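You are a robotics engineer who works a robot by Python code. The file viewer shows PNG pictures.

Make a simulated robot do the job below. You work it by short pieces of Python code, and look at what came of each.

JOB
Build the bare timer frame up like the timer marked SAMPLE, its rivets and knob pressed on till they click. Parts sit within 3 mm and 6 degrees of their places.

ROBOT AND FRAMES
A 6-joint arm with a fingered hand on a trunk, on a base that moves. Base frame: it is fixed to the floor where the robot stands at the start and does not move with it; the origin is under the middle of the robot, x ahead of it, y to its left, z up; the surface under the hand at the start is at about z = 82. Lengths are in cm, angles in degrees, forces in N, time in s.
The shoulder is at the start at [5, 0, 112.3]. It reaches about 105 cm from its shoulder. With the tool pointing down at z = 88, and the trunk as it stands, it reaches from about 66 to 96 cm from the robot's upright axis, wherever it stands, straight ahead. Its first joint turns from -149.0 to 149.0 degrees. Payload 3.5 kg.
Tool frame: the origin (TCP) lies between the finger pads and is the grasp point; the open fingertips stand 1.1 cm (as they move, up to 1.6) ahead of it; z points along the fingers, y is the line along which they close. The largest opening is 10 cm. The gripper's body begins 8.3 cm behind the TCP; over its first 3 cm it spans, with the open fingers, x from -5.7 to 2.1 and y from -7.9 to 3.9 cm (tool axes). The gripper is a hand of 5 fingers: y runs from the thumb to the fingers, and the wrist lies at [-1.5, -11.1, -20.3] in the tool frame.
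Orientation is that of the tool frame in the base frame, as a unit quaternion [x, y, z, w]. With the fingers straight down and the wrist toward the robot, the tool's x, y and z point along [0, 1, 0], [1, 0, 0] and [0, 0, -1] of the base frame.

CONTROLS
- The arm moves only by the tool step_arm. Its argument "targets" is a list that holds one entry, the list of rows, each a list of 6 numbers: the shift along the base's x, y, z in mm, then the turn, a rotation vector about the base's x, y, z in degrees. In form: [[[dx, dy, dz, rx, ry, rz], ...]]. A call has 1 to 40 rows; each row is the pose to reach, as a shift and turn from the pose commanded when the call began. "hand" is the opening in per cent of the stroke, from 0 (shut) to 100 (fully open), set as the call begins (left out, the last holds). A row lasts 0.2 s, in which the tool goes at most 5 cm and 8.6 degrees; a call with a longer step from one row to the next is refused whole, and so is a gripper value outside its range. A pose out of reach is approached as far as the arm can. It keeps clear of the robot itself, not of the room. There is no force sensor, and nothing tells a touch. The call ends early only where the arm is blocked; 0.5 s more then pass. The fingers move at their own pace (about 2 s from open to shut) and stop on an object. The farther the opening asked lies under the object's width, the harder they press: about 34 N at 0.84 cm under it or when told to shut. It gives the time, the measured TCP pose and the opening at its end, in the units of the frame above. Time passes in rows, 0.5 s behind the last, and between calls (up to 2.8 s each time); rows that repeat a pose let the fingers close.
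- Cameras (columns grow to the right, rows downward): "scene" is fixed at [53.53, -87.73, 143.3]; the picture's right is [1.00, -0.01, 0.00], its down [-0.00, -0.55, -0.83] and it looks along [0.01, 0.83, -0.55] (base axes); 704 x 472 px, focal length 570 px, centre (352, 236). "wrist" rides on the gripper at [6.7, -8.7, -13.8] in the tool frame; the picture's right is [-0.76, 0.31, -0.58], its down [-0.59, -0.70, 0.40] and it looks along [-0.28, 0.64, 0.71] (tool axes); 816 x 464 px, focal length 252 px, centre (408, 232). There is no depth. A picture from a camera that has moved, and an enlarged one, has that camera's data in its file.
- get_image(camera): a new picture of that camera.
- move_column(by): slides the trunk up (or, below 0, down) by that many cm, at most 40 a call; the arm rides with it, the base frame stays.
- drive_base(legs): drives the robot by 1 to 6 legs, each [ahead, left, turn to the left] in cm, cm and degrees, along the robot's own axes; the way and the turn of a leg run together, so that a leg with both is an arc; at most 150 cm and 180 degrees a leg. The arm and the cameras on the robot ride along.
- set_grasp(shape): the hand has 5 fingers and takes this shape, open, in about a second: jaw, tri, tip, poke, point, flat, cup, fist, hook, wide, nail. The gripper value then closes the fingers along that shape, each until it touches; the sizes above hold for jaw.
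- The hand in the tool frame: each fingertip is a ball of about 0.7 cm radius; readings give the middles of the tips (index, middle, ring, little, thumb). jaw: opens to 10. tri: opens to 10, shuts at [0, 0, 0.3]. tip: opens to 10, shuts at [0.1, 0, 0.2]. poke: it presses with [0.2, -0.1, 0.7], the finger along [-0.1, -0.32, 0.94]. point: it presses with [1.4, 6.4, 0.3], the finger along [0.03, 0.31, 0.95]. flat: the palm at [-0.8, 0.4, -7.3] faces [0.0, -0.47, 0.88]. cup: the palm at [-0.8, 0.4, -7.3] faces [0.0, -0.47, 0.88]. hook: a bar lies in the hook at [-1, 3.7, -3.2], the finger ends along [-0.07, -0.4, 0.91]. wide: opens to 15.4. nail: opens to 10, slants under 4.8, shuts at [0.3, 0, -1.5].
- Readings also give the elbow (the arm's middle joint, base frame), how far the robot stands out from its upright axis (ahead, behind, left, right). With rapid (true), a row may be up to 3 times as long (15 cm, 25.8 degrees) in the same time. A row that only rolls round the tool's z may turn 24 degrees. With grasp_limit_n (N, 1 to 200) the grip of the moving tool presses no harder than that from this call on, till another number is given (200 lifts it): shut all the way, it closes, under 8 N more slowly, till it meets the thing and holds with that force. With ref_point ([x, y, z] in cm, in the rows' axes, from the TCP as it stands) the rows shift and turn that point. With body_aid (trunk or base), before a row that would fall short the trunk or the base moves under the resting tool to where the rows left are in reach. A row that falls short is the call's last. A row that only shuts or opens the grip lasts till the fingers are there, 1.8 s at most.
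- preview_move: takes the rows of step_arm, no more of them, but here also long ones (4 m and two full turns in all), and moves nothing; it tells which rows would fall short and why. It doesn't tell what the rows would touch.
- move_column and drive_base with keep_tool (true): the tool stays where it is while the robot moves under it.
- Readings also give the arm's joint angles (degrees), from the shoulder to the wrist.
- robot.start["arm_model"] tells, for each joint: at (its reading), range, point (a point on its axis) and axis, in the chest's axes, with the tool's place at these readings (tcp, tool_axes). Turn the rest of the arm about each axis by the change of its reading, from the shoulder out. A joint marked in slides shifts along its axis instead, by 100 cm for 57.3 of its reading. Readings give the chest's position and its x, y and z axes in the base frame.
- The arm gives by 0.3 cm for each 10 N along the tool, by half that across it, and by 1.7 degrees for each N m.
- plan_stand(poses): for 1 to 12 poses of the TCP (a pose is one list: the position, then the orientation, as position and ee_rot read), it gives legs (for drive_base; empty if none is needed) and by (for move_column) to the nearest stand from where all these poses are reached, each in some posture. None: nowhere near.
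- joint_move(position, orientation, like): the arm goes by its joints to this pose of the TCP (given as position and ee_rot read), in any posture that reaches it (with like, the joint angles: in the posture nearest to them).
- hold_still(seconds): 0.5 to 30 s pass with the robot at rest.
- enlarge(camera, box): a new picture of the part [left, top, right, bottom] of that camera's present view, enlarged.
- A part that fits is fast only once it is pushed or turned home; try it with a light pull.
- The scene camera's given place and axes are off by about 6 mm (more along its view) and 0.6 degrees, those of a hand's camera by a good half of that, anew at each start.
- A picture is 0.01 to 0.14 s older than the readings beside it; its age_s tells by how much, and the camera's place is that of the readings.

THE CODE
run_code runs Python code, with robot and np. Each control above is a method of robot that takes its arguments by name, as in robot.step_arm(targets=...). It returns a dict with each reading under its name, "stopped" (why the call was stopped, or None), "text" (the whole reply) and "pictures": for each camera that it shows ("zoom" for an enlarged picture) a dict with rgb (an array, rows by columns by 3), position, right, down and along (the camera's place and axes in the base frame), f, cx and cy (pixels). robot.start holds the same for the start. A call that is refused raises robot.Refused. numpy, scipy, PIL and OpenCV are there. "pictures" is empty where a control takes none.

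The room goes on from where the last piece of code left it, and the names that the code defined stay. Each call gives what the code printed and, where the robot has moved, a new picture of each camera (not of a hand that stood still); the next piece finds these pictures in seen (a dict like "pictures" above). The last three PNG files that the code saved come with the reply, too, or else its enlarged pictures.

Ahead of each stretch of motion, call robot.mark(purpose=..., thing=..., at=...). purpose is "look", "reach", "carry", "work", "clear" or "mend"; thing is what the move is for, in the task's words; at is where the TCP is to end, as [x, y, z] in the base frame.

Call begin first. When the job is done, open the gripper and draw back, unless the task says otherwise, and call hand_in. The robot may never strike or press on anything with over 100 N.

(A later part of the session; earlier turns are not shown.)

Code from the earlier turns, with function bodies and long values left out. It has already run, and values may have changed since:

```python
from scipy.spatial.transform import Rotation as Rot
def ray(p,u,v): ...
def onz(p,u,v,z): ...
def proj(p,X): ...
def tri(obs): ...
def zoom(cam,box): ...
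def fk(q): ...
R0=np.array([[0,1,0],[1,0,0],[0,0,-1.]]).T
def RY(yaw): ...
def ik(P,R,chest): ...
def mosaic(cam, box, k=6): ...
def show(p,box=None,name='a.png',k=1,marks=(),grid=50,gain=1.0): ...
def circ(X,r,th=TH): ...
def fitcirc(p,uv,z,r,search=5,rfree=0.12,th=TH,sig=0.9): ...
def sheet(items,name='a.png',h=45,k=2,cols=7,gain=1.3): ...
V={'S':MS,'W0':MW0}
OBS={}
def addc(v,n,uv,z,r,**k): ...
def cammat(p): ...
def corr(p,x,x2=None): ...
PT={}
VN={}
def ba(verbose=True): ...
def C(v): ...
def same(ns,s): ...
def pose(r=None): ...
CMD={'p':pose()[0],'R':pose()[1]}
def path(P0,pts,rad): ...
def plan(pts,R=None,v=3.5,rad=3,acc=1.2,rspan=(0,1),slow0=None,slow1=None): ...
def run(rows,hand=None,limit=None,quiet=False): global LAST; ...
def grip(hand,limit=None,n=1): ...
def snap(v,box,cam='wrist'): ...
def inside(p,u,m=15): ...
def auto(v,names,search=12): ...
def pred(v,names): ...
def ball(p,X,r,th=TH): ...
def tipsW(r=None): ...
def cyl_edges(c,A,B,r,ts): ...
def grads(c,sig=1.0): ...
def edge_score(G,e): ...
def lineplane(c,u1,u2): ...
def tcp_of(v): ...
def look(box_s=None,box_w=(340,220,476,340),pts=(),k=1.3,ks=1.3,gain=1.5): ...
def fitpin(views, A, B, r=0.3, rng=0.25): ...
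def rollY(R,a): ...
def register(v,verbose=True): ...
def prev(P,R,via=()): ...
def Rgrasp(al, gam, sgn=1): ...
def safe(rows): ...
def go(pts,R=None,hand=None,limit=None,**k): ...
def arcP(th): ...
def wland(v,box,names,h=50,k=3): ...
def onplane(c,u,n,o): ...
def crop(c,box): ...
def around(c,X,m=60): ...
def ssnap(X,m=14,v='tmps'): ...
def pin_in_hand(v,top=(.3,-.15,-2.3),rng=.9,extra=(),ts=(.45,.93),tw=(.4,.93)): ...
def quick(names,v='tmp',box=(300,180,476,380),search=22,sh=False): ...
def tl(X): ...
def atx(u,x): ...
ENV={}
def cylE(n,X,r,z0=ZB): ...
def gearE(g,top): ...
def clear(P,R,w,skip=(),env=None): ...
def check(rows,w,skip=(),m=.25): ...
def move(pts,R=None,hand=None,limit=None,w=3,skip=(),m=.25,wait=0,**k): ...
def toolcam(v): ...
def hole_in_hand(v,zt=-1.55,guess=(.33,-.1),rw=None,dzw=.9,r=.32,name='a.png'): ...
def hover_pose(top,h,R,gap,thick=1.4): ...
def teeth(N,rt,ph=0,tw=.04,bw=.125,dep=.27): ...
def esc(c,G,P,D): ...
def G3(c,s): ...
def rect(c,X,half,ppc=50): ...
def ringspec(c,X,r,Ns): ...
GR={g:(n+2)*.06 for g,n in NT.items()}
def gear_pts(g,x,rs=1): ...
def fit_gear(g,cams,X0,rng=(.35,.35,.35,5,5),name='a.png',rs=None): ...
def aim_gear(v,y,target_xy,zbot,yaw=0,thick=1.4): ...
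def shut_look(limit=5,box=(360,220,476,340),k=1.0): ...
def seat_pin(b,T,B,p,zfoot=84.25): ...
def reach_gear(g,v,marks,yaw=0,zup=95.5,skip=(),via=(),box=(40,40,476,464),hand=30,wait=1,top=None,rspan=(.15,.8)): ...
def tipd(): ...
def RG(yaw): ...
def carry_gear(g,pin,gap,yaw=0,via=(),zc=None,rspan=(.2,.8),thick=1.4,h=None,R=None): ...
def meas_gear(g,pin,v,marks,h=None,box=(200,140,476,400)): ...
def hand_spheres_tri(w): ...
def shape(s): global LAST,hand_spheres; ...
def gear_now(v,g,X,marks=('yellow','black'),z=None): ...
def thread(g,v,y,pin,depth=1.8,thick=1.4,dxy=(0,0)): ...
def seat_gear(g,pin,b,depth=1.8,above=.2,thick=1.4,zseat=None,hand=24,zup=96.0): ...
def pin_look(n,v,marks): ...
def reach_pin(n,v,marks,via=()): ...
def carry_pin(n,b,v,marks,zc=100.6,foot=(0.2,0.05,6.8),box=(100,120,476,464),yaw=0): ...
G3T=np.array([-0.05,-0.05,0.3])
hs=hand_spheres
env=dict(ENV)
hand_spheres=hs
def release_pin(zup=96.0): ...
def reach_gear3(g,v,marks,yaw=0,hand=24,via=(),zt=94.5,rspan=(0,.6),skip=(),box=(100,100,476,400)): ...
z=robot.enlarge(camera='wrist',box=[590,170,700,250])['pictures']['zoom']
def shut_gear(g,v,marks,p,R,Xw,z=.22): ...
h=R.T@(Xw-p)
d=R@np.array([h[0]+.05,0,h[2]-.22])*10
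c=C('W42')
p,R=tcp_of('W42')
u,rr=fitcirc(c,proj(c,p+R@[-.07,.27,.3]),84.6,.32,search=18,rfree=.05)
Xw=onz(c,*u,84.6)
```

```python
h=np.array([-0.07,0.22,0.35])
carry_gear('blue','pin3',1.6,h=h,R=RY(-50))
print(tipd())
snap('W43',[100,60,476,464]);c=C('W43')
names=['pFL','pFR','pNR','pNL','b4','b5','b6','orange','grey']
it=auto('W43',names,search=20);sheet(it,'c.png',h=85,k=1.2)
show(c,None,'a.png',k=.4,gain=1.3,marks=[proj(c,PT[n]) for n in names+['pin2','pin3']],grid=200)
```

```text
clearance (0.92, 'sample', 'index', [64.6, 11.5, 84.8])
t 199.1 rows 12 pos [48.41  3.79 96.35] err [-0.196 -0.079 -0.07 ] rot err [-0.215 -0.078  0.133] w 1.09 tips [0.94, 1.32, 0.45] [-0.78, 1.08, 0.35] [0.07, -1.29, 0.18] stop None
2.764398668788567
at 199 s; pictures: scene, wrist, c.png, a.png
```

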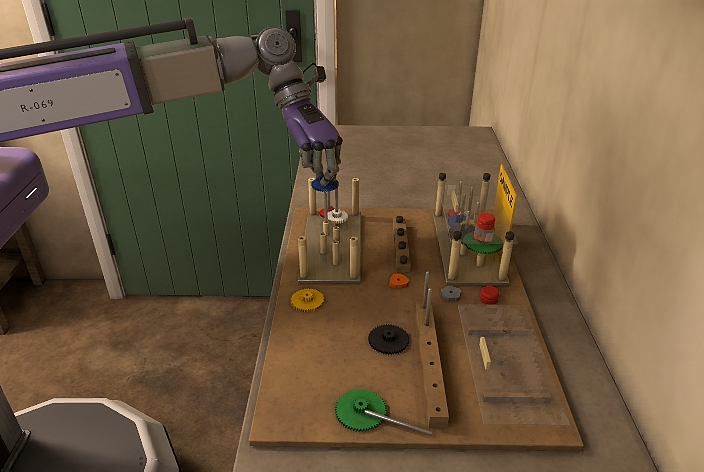

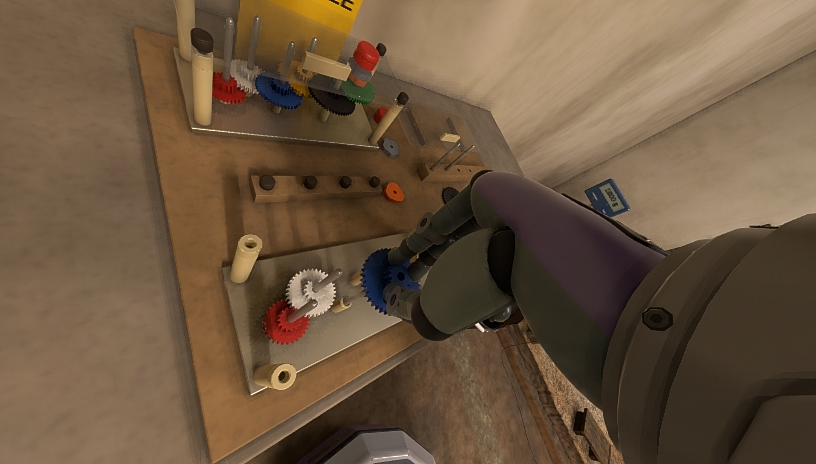

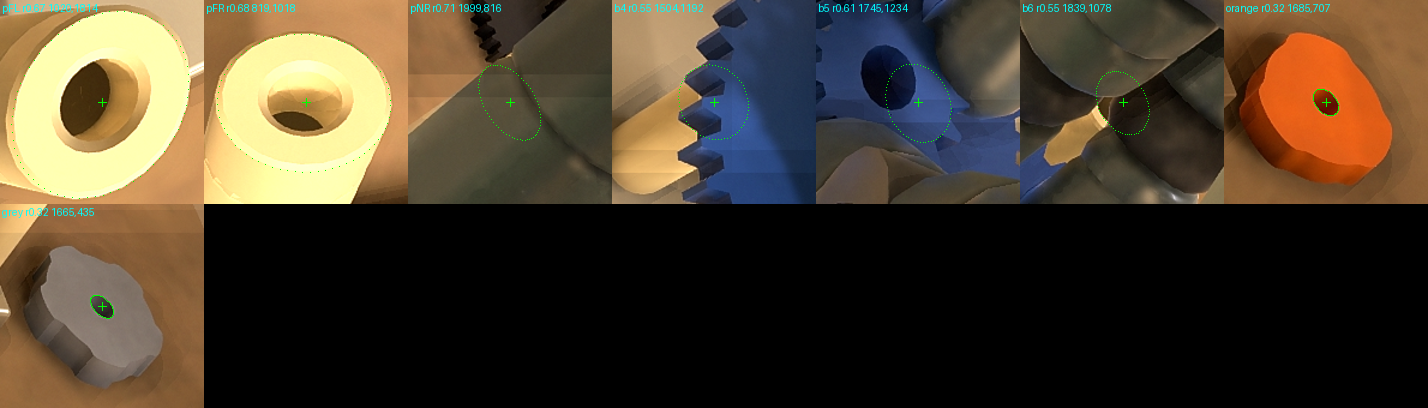

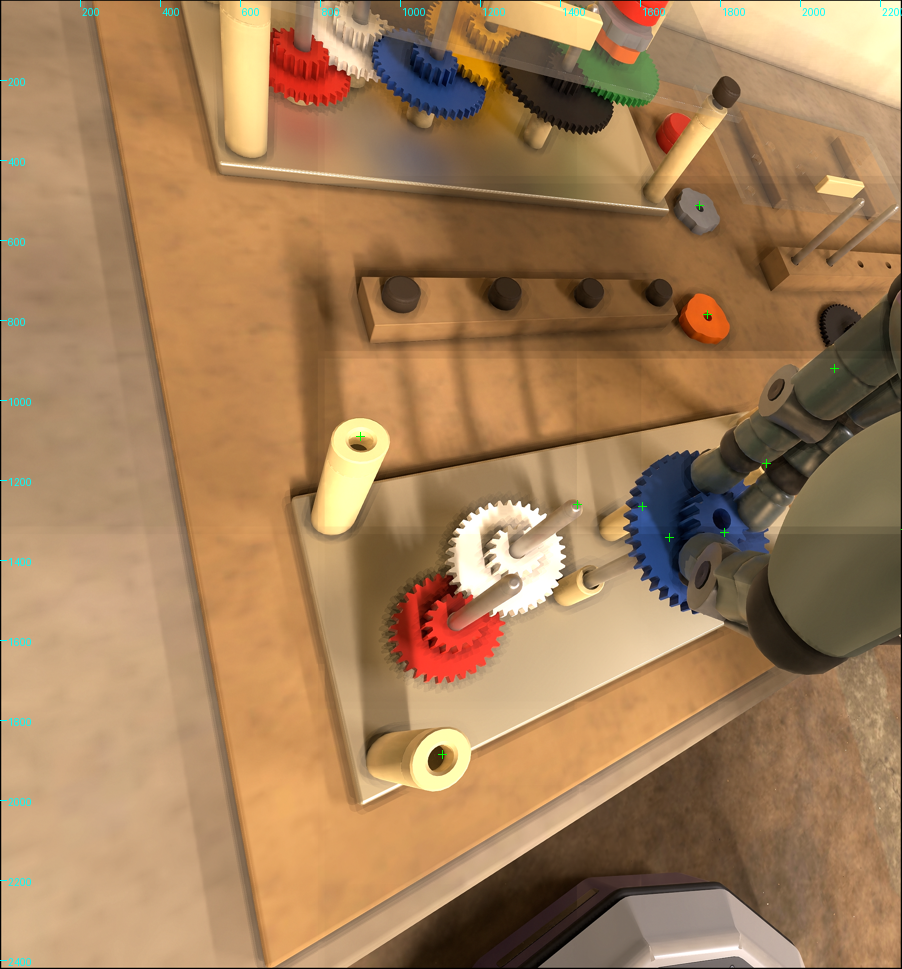

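```python
for n in ['pNR','b4','b5','b6','pNL']: OBS.pop(('W43',n),None)
register('W43');p,R=tcp_of('W43');c=C('W43');X0=p+R@h
cs=ssnap([PT['pin3']-[0,0,3],X0+[0,0,1],X0+[3.5,0,0],X0-[3.5,0,0]],m=16,v='S43')
y=fit_gear('blue',[c,cs],X0,rng=(.35,.35,.35,8,8));print('in tool',R.T@(y[:3]-p))
u=proj(cs,PT['pin3']);show(cs,[u[0]-60,u[1]-50,u[0]+60,u[1]+110],'b.png',k=4,gain=1.5,marks=[u]+list(cyl_edges(cs,PT['pin3'],PT['b3'],.3,np.linspace(.03,.97,30))),grid=0)
u=proj(c,PT['b3']);show(c,[u[0]-80,u[1]-130,u[0]+180,u[1]+80],'c.png',k=3,gain=1.5,marks=[u]+list(cyl_edges(c,PT['pin3'],PT['b3'],.3,np.linspace(.03,.97,30))),grid=0)
```

```text
W43 VN [ 0.018 -0.014  0.074  0.113 -0.021  0.075] res {'pFL': 1.1, 'pFR': 1.0, 'orange': 0.7, 'grey': 0.2} tcp [48.57   3.777 96.405] tcp-cmd [-0.036 -0.092 -0.015] rot [-0.056  0.023  0.026]
blue top [48.645  3.591 96.032] tilt [ 0.05  -0.359] phase [0.934 0.929]
in tool [-0.062  0.19   0.374]
at 199 s; pictures: a.png, b.png, c.png
```

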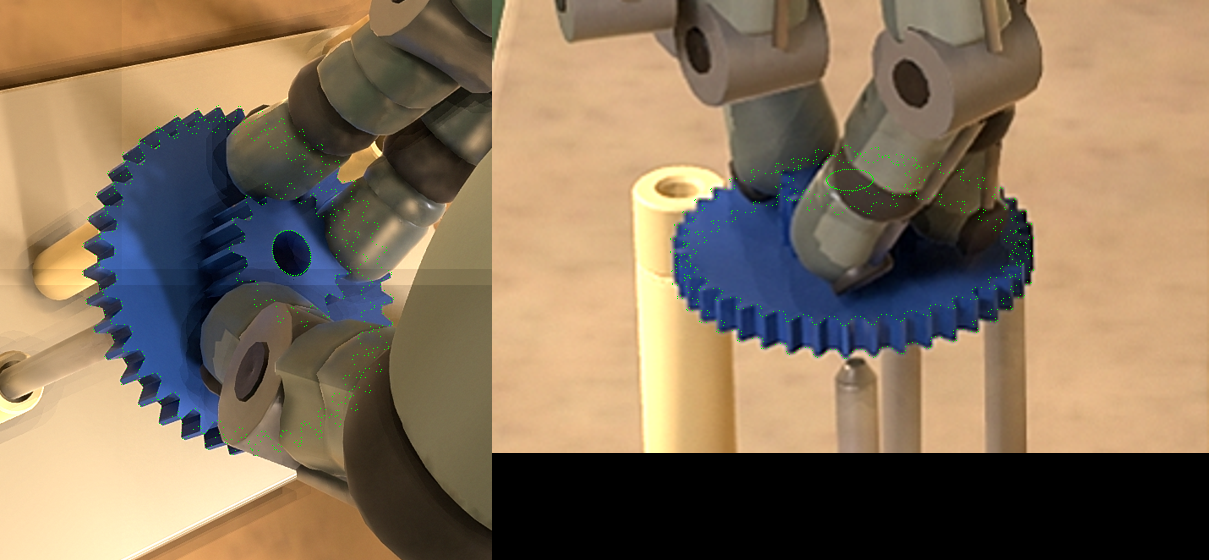

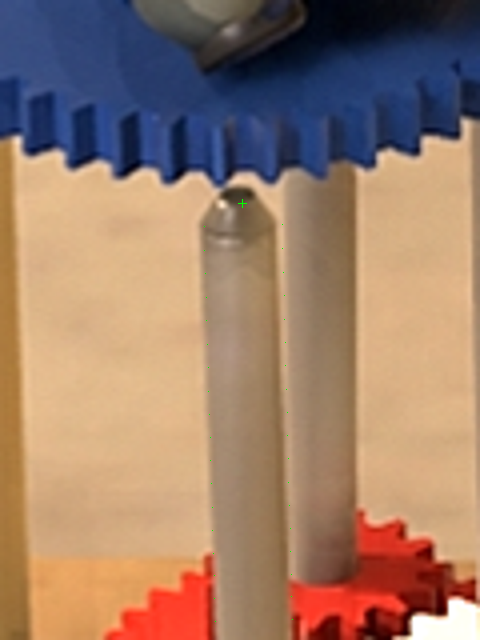

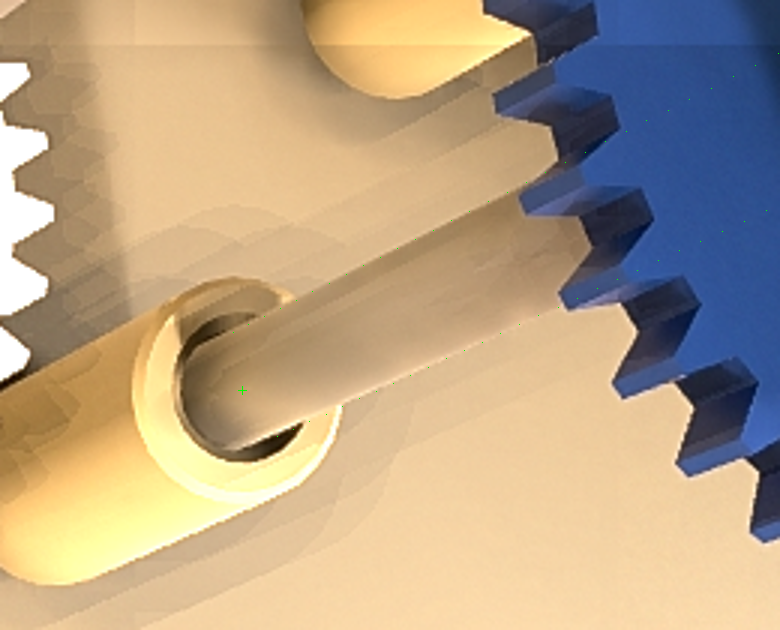

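```python
Rn=thread('blue','W43',y,'pin3',dxy=(-.02,0))
snap('tmp',[340,220,476,340]);show(V['tmp'],None,'a.png',k=1,gain=1.6)
```

```text
clearance (1.96, 'pin2', 'index', [48.6, 3.8, 93.0])
t 200.8 rows 7 pos [48.44  4.1  92.95] err [-0.162  0.258 -0.094] rot err [-0.198  0.117  0.107] w 1.09 tips [0.94, 1.32, 0.45] [-0.78, 1.08, 0.35] [0.07, -1.29, 0.18] stop None
at 201 s; pictures: scene, wrist, a.png
```

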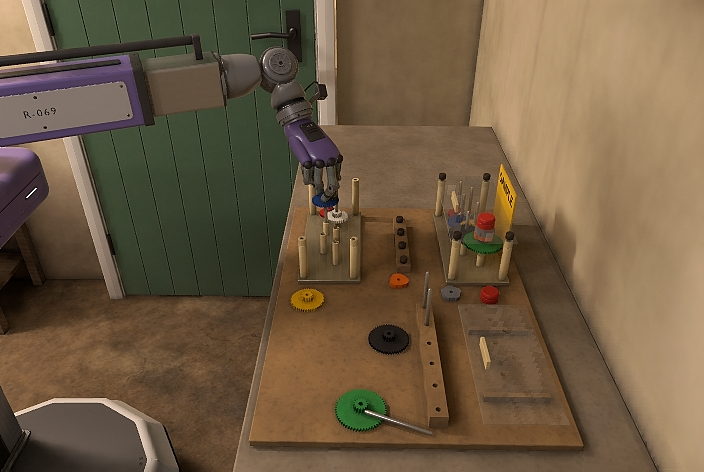

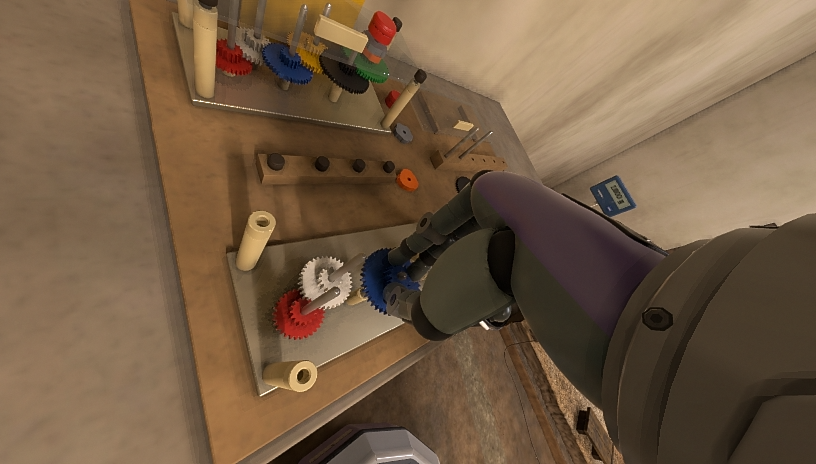

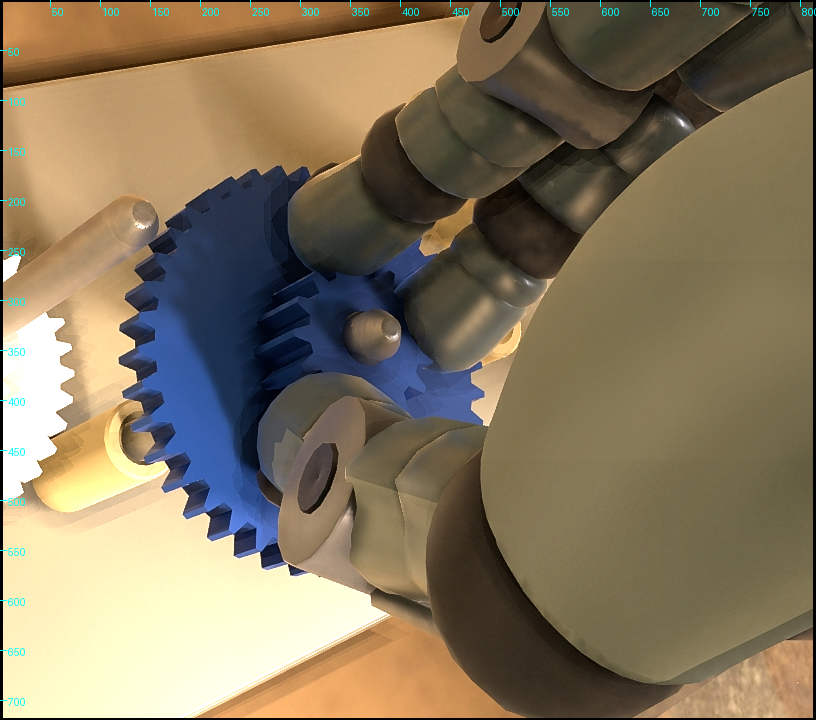

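```python
def check_gear(g,top,pin):
    cs=ssnap([top+[4.5,3,5.5],top-[4.5,4,3]],m=8);show(cs,None,'b.png',k=2,gain=1.3,marks=[proj(cs,circ(top,1.02)),proj(cs,circ(top-[0,0,1.4],GR[g])),proj(cs,PT[pin])])
top=seat_gear('blue','pin3','b3')
check_gear('blue',top,'pin3')
```

```text
clearance (0.39, 'pin3', 'middle', [48.6, 3.8, 93.0])
t 202.4 rows 6 pos [48.51  3.82 88.53] err [-0.092 -0.022 -0.127] rot err [-0.198  0.117  0.107] w 1.09 tips [0.94, 1.32, 0.45] [-0.78, 1.08, 0.35] [0.07, -1.29, 0.18] stop None
clearance (0.9, 'pin3', 'middle', [48.6, 3.8, 88.7])
t 205.1 rows 8 pos [48.59  3.8  95.82] err [-0.012 -0.042 -0.18 ] rot err [-0.09   0.156  0.106] w 2.36 tips [0.85, 1.89, 0.43] [-0.81, 1.86, 0.45] [-0.03, -2.02, 0.26] stop None
at 205 s; pictures: scene, wrist, b.png
```

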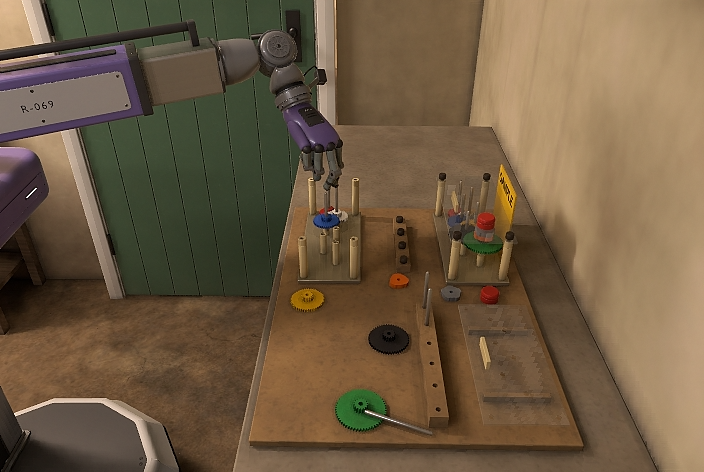

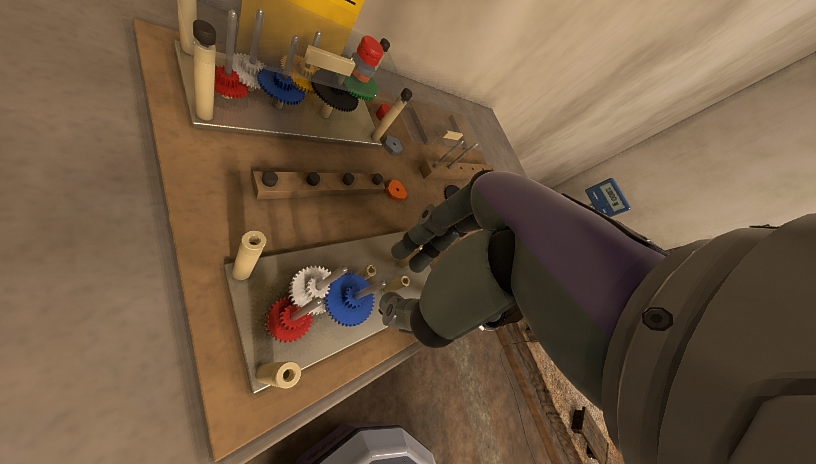

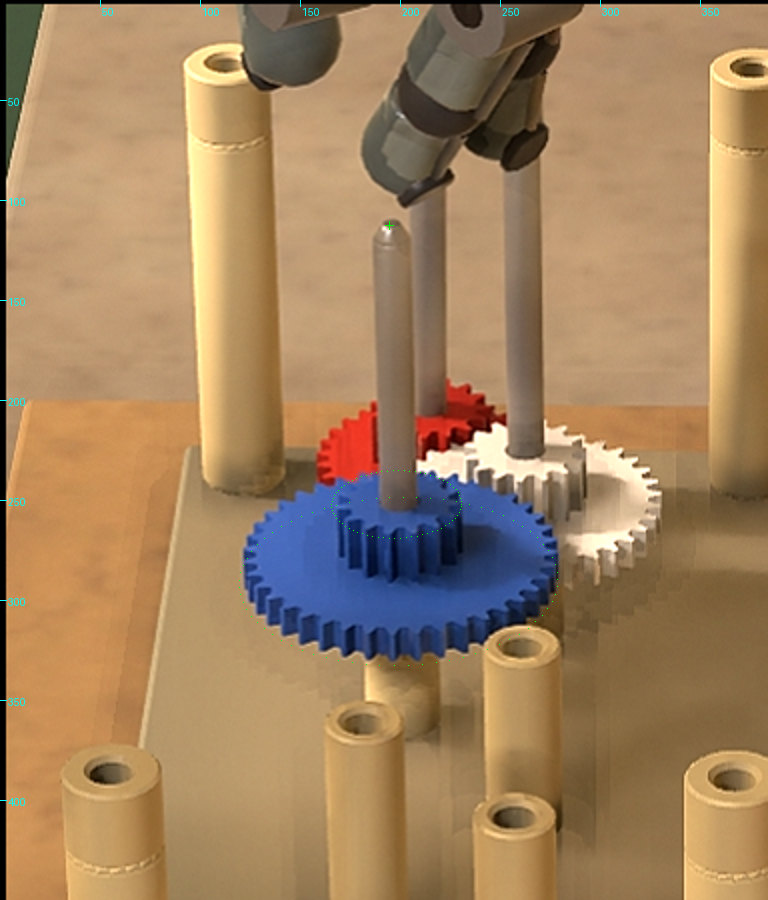

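```python
c=C('W39');sheet([(n,c,proj(c,PT[n]),[proj(c,PT[n])]) for n in('r1','r0')],'c.png',h=50,k=3)
PTOP=np.array([0.2,-0.06,-2.33])
p,R,off=reach_pin('r1','W44',['black','grey','orange'])
```

```text
206.0 [48.6, 3.8, 95.77] [[0.1, 5.53, -0.06], [-0.91, -1.1, -2.85], [-2.35, -1.58, -4.1], [-3.37, -1.66, -4.86], [0.01, -5.74, 0.26]] None
clearance (3.1, 'r0', 'index', [64.7, -23.9, 90.8])
t 210.0 rows 17 pos [ 64.71 -23.8   89.81] err [-0.012  0.052 -0.162] rot err [ 0.    -0.     0.243] w 1.27 tips [0.43, 1.42, -1.4] [-0.9, -1.1, -3.24] [0.35, -1.38, -1.53] stop None
W44 VN [-0.025 -0.001  0.025  0.046 -0.079 -0.114] res {'black': 0.8, 'grey': 0.4, 'orange': 0.7} tcp [ 64.588 -23.798  89.828] tcp-cmd [-0.134  0.054 -0.145] rot [0.008 0.051 0.122]
pin top (prior) in tool [ 0.147  0.073 -2.475]
goal px [371.634 269.275]
at 210 s; pictures: scene, wrist, c.png, a.png
```

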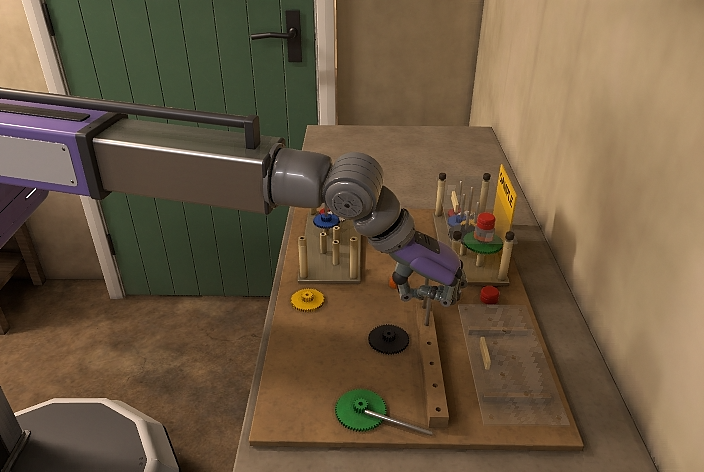

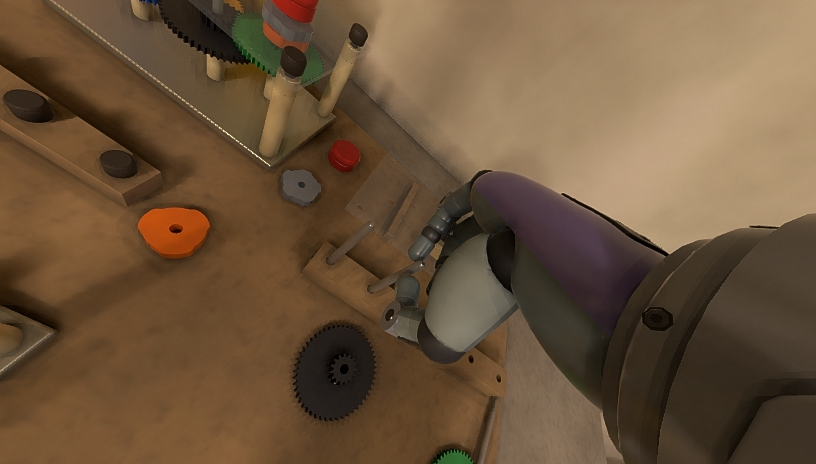

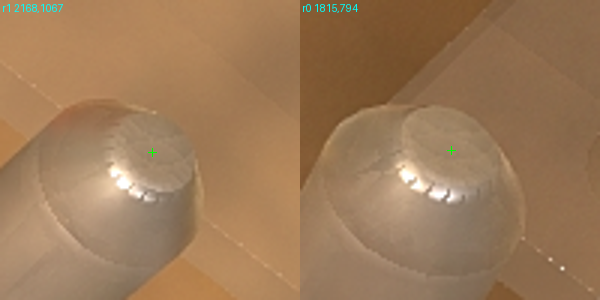

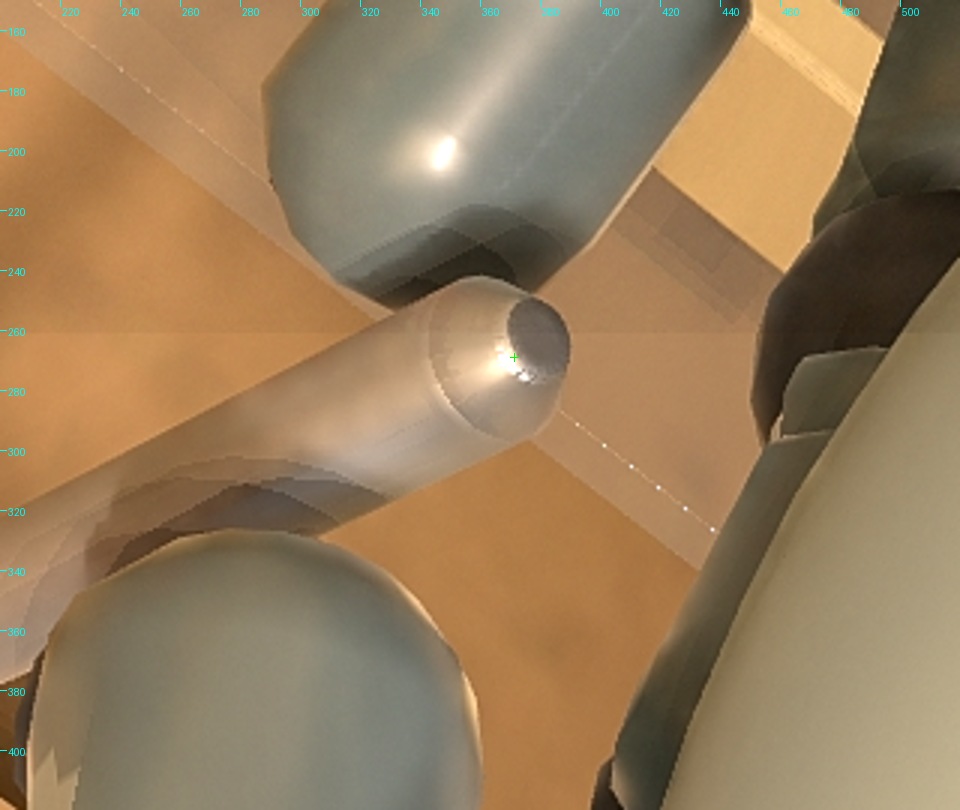

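```python
shut_look();print(tipd())
```

```text
t 211.3 rows 1 pos [ 64.71 -23.8   89.81] err [ 0.122 -0.002 -0.018] rot err [ 0.    -0.     0.243] w 0.08 tips [0.47, 0.71, -1.7] [-0.81, -1.51, -3.92] [0.24, -1.07, -1.7] stop None
1.7947980387776226
at 211 s; pictures: scene, wrist, a.png
```

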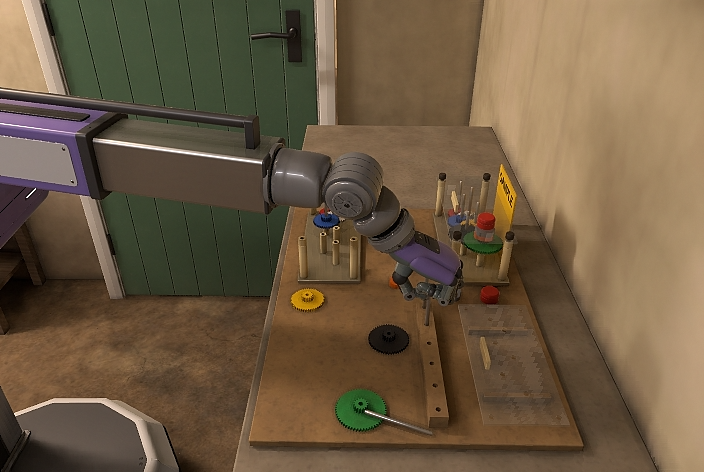

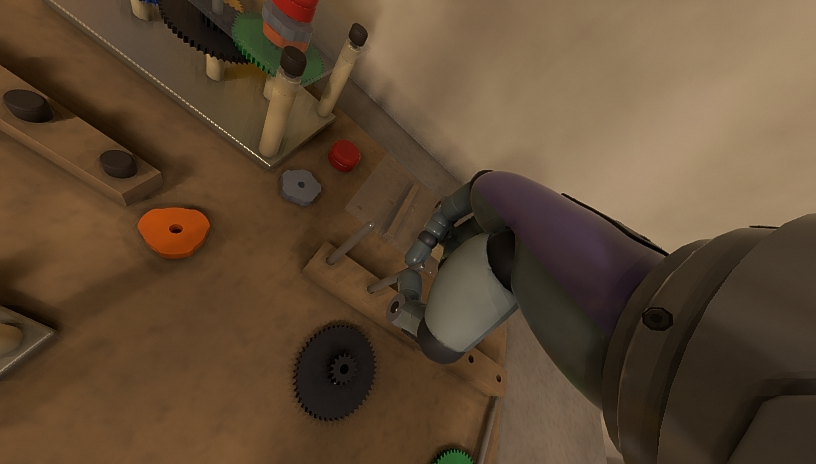

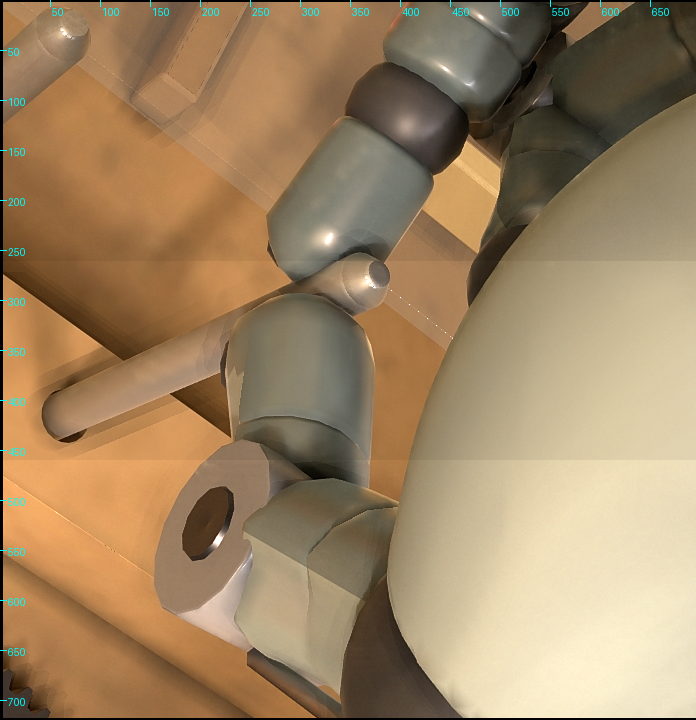

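```python
def carry_pin(n,b,v,marks,zc=100.6,foot=(0.1,0.05,6.7),box=(100,120,476,464),yaw=0,ztop=-2.4):
    p0=CMD['p'].copy();ENV.pop(n,None)
    Ph=PT[b]+[0,0,.6]-RY(yaw)@np.array(foot)
    robot.mark(purpose='carry',thing='pin to its boss',at=Ph.round(2).tolist())
    move([np.r_[p0[:2],zc],np.r_[Ph[:2],zc],Ph],RY(yaw),rad=[2.5,1.6],w=.4,slow0=(2.6,.8),slow1=(2.5,1.2),rspan=(.25,.85))
    print(tipd())
    p,R=quick(marks,v,box=box,sh=True)
    T,B=pin_in_hand(v,top=(.15,-.05,ztop),extra=[PT[b]])
    print('foot - boss',B-PT[b]);return p,R,T,B
p,R,T,B=carry_pin('r1','b4','W45',['pFL','pFR'],ztop=-2.45)
```

```text
clearance (2.88, 'r0', 'index', [64.6, -23.8, 89.8])
t 215.5 rows 19 pos [50.66  0.63 94.47] err [ 0.016  0.038 -0.159] rot err [-0.     0.     0.243] w 0.01 tips [0.63, 0.37, -1.72] [-0.75, -1.5, -4.64] [0.25, -0.71, -1.66] stop None
1.1464728518373213
W45 VN [-0.011 -0.027  0.065 -0.065 -0.088  0.108] res {'pFL': 1.8, 'pFR': 2.6} tcp [50.578  0.589 94.644] tcp-cmd [-0.065 -0.003  0.016] rot [0.023 0.137 0.144]
top [50.823  0.697 97.094] foot [50.759  1.592 88.039] tilt xy [-0.406  5.638] foot in tool [1.    0.199 6.605] top in tool [ 0.109  0.24  -2.451]
foot - boss [0.065 0.9   0.71 ]
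at 216 s; pictures: scene, wrist, c.png, a.png, b.png
```

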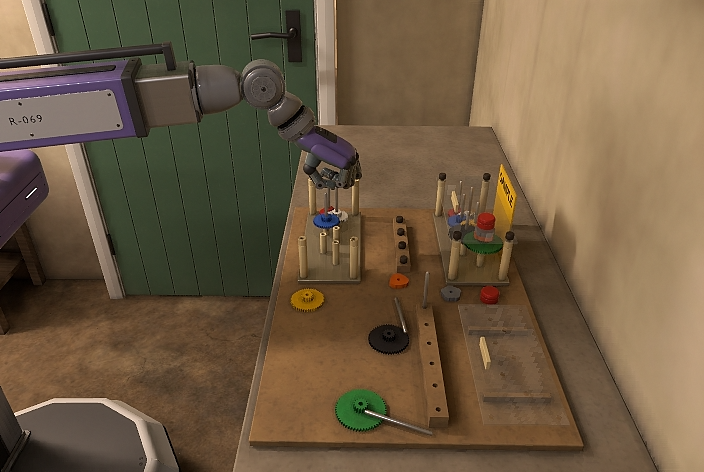

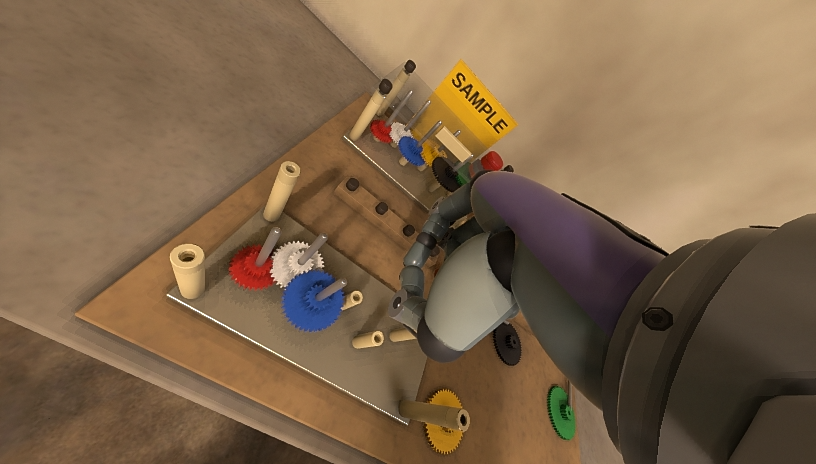

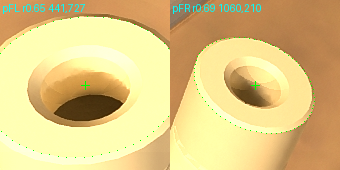

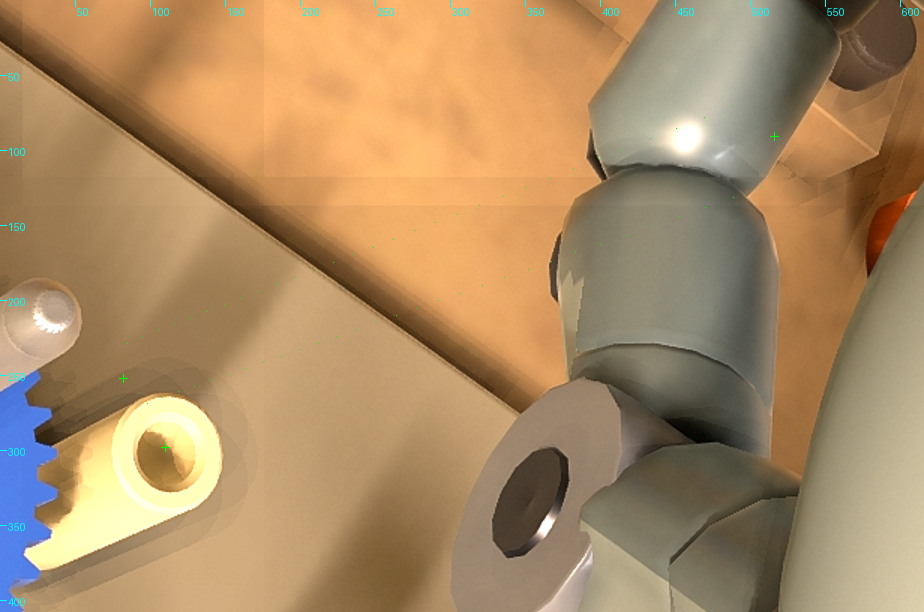

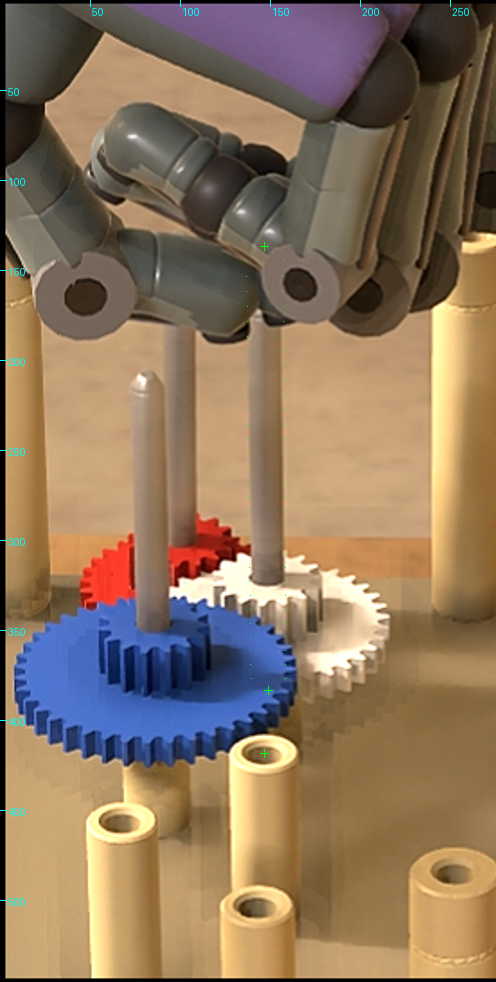

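```python
CMD['p']=p.copy()
snap('S46',[330,265,460,350],'scene');cs=C('S46');show(cs,None,'a.png',k=1.5,gain=1.5,marks=[proj(cs,PT[n]) for n in('black','orange','grey','r0')])
snap('S47',[325,380,460,450],'scene');cs2=C('S47');show(cs2,None,'b.png',k=1.5,gain=1.4,marks=[proj(cs2,PT['green'])])
print(robot.start['arm_model'])
```

```text
{'at': [63.96, 114.04, 0.0, 7.22, 32.86, -94.82, -55.43], 'range': [[-147.0, 147.0], [38.0, 138.0], [0.0, 0.0], [0.0, 19.0], [-164.0, 164.0], [-115.0, 115.0], [-172.0, 172.0]], 'point': [[5.0, 0.05, -12.97], [4.99, 0.06, 0.03], [19.43, -29.47, 14.71], [25.29, -41.45, 20.67], [25.29, -41.45, 20.67], [29.29, -49.66, 24.75], [33.21, -49.66, 19.55]], 'axis': [[0.0, -0.0005, -1.0], [-0.8985, -0.4391, 0.0002], [0.0, 0.0, 0.0], [0.401, -0.8203, 0.4078], [0.401, -0.8203, 0.4078], [-0.6576, -0.5677, -0.4952], [0.6018, -0.0005, -0.7986]], 'slides': [False, False, False, True, False, False, False], 'tcp': [40.42, -48.17, 4.45], 'tool_axes': [[0.0001, 1.0, -0.0006], [1.0, -0.0001, 0.0], [0.0, -0.0006, -1.0]]}
at 216 s; pictures: a.png, b.png
```

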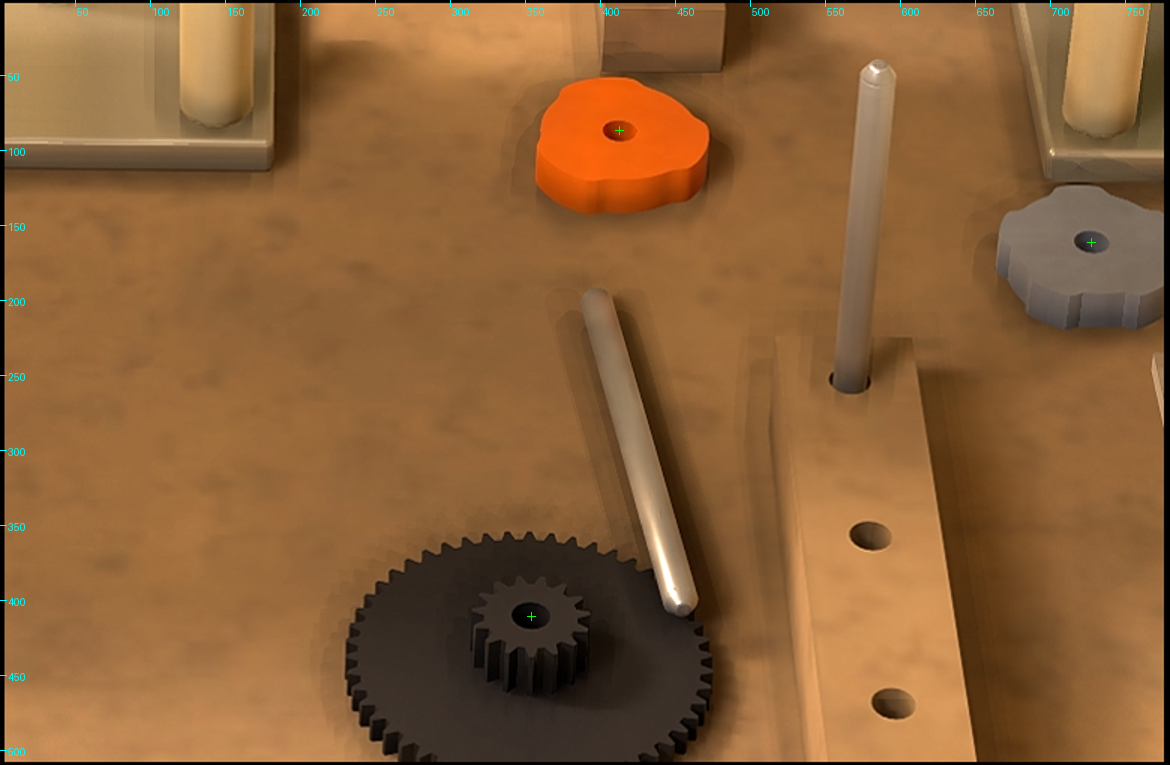

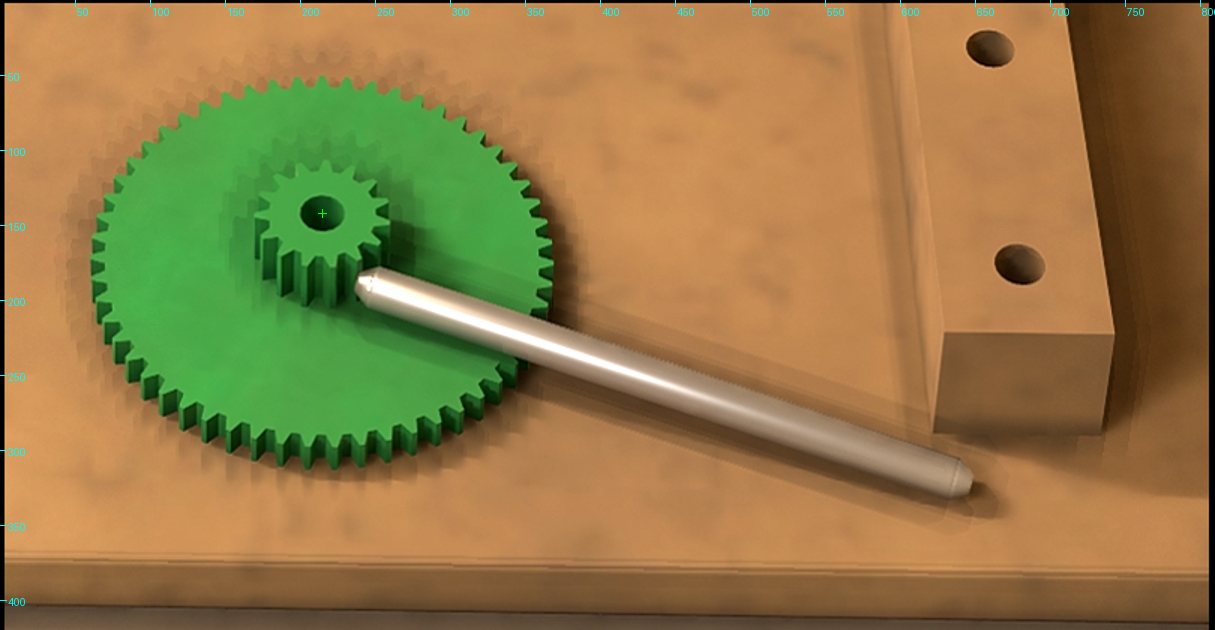

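```python
B1=onz(cs,454,407,84.05);B0=onz(cs,396,198,83.47);print(B0,B1,np.linalg.norm(B1-B0))
B0,B1=fitpin([(cs,np.linspace(.06,.94,40))],B0,B1,rng=.15);print('B',B0,B1,np.linalg.norm(B1-B0),np.degrees(np.arctan2(*(B0-B1)[1::-1])))
A1=onz(cs2,238,189,84.2);A0=onz(cs2,647,320,83.47);print('A',A0,A1,np.linalg.norm(A1-A0),np.degrees(np.arctan2(*(A0-A1)[1::-1])))
def RH(yaw): return Rot.from_euler('z',yaw,degrees=True).as_matrix()@Rot.from_euler('x',90,degrees=True).as_matrix()@R0
ENV.pop('r1',None)
GP=np.array([.27,-.1,-.95])
def pick_pose(E0,E1,d,yaw=None):
    ax=(E0-E1)/np.linalg.norm(E0-E1);G=E0-ax*d
    yv=np.cross([0,0,-1.],ax);yv/=np.linalg.norm(yv);R=np.c_[ax,yv,np.cross(ax,yv)]
    if yaw is not None: R=Rot.from_euler('z',yaw-(np.degrees(np.arctan2(ax[1],ax[0]))-90),degrees=True).as_matrix()@R
    return G-R@GP,R
for d in (.9,1.2,1.6):
    P,Rr=pick_pose(B0,B1,d);print(d,P,clear(P,Rr,1.8,skip=('board',)),clear(P,Rr,1.8,skip=('board','r0')),clear(P,Rr,1.8,skip=('board','rack')))
for d in (1.2,1.7,2.2,3):
  for yw in(-115,-105,-95):
    P,Rr=pick_pose(A0,A1,d,yw);print('A',d,yw,P,clear(P,Rr,1.8,skip=('board',)))
for b,extra in(('b6',[]),('b6',['b5']),('b5',[]),('b5',['b6']),('b4',[]),('b4',['b5','b6'])):
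    env=dict(ENV)
    for e in extra: env['pin'+e[1]]=('c',np.r_[PT[e][:2],93.07],.3,83.2)
    for L in(8.0,7.2):
        out=[]
        for yw in(-130,-115,-100,-90,-75,-60,-45,-30,0):
            Rr=RH(yw);P=PT[b]+[0,0,L-1.3]-Rr@GP;out.append((yw,)+clear(P,Rr,1.5,env=env)[:2])
        print(b,extra,L,out)
```

```text
[ 60.735 -15.001  83.47 ] [ 61.522 -23.995  84.05 ] 9.047331223424722
B [ 60.77 -15.15  83.47] [ 61.579 -24.119  84.05 ] 9.023319511786843 95.15444606848351
A [ 63.437 -41.807  83.47 ] [ 54.87  -38.921  84.2  ] 9.069250431180837 -18.618589561234394
0.9 [ 60.98  -16.365  82.597] (-0.08, 'rack', 'ring') (-0.08, 'rack', 'ring') (0.06, 'r0', 'ring')
1.2 [ 61.007 -16.663  82.616] (-0.19, 'r0', 'ring') (-0.06, 'rack', 'ring') (-0.19, 'r0', 'ring')
1.6 [ 61.043 -17.061  82.642] (-0.45, 'r0', 'ring') (-0.12, 'rack', 'middle') (-0.45, 'r0', 'ring')
A 1.2 -115 [ 61.948 -41.369  82.641] (-1.57, 'rack', 'thumb')
A 1.2 -105 [ 61.944 -41.432  82.641] (-1.02, 'rack', 'thumb')
A 1.2 -95 [ 61.951 -41.494  82.641] (-0.34, 'rack', 'thumb')
A 1.7 -115 [ 61.476 -41.21   82.682] (-1.15, 'rack', 'thumb')
A 1.7 -105 [ 61.472 -41.273  82.682] (-0.55, 'rack', 'thumb')
A 1.7 -95 [ 61.478 -41.335  82.682] (0.13, 'rack', 'thumb')
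A 2.2 -115 [ 61.003 -41.051  82.722] (-0.74, 'rack', 'thumb')
A 2.2 -105 [ 60.999 -41.114  82.722] (-0.09, 'rack', 'thumb')
A 2.2 -95 [ 61.006 -41.176  82.722] (0.61, 'rack', 'thumb')
A 3 -115 [ 60.248 -40.797  82.786] (0.0, 'rack', 'thumb')
A 3 -105 [ 60.244 -40.859  82.786] (0.67, 'rack', 'thumb')
A 3 -95 [ 60.25  -40.921  82.786] (1.37, 'rack', 'thumb')
b6 [] 8.0 [(-130, -2.81, 'pFL'), (-115, 1.24, 'pFL'), (-100, 0.39, 'pNL'), (-90, -0.54, 'pNL'), (-75, -1.39, 'pNL'), (-60, -0.89, 'pNL'), (-45, 0.0, 'pNL'), (-30, 0.88, 'pNR'), (0, -0.59, 'pNR')]
b6 [] 7.2 [(-130, -3.38, 'pFL'), (-115, 1.07, 'pFL'), (-100, 0.37, 'pNL'), (-90, -0.62, 'pNL'), (-75, -1.39, 'pNL'), (-60, -0.89, 'pNL'), (-45, 0.0, 'pNL'), (-30, 0.62, 'pNL'), (0, -0.99, 'pNR')]
b6 ['b5'] 8.0 [(-130, -2.81, 'pFL'), (-115, -0.26, 'pin5'), (-100, 0.38, 'pin5'), (-90, -0.54, 'pNL'), (-75, -1.39, 'pNL'), (-60, -0.89, 'pNL'), (-45, 0.0, 'pNL'), (-30, 0.88, 'pNR'), (0, -0.59, 'pNR')]
b6 ['b5'] 7.2 [(-130, -3.38, 'pFL'), (-115, -0.26, 'pin5'), (-100, 0.23, 'pin5'), (-90, -0.62, 'pNL'), (-75, -1.39, 'pNL'), (-60, -0.89, 'pNL'), (-45, 0.0, 'pNL'), (-30, 0.62, 'pNL'), (0, -0.99, 'pNR')]
b5 [] 8.0 [(-130, -1.41, 'pFL'), (-115, 0.54, 'pin3'), (-100, 1.51, 'pin3'), (-90, 2.02, 'pin3'), (-75, 1.79, 'pNL'), (-60, 0.2, 'pNL'), (-45, -1.1, 'pNL'), (-30, -2.07, 'pNL'), (0, 0.28, 'pNL')]
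b5 [] 7.2 [(-130, -1.6, 'pFL'), (-115, 0.2, 'pin3'), (-100, 1.26, 'pin3'), (-90, 1.77, 'pin3'), (-75, 1.39, 'pNL'), (-60, 0.11, 'pNL'), (-45, -1.1, 'pNL'), (-30, -2.07, 'pNL'), (0, -0.16, 'pNL')]
b5 ['b6'] 8.0 [(-130, -1.41, 'pFL'), (-115, 0.54, 'pin3'), (-100, 1.51, 'pin3'), (-90, 2.02, 'pin3'), (-75, 1.79, 'pNL'), (-60, 0.2, 'pNL'), (-45, -1.1, 'pNL'), (-30, -2.07, 'pNL'), (0, -0.97, 'pin6')]
b5 ['b6'] 7.2 [(-130, -1.6, 'pFL'), (-115, 0.2, 'pin3'), (-100, 1.26, 'pin3'), (-90, 1.77, 'pin3'), (-75, 1.39, 'pNL'), (-60, 0.11, 'pNL'), (-45, -1.1, 'pNL'), (-30, -2.07, 'pNL'), (0, -0.97, 'pin6')]
b4 [] 8.0 [(-130, -2.01, 'pFL'), (-115, -0.81, 'pin3'), (-100, 0.08, 'pin3'), (-90, -0.14, 'pin3'), (-75, -0.32, 'pin3'), (-60, -0.14, 'pin3'), (-45, 0.49, 'pin3'), (-30, 0.0, 'b6'), (0, -2.03, 'pNL')]
b4 [] 7.2 [(-130, -2.05, 'pFL'), (-115, -0.81, 'pin3'), (-100, 0.08, 'pin3'), (-90, -0.36, 'pin3'), (-75, -1.0, 'pin3'), (-60, -0.62, 'pin3'), (-45, 0.04, 'b5'), (-30, -0.09, 'b6'), (0, -2.06, 'pNL')]
b4 ['b5', 'b6'] 8.0 [(-130, -2.01, 'pFL'), (-115, -0.81, 'pin3'), (-100, -0.64, 'pin5'), (-90, -1.09, 'pin5'), (-75, -1.02, 'pin5'), (-60, -1.04, 'pin5'), (-45, -0.72, 'pin5'), (-30, -1.12, 'pin6'), (0, -2.03, 'pNL')]
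b4 ['b5', 'b6'] 7.2 [(-130, -2.05, 'pFL'), (-115, -0.81, 'pin3'), (-100, -0.64, 'pin5'), (-90, -1.09, 'pin5'), (-75, -1.02, 'pin5'), (-60, -1.04, 'pin5'), (-45, -0.72, 'pin5'), (-30, -1.12, 'pin6'), (0, -2.06, 'pNL')]
at 216 s; pictures: none, as the robot has not moved
```

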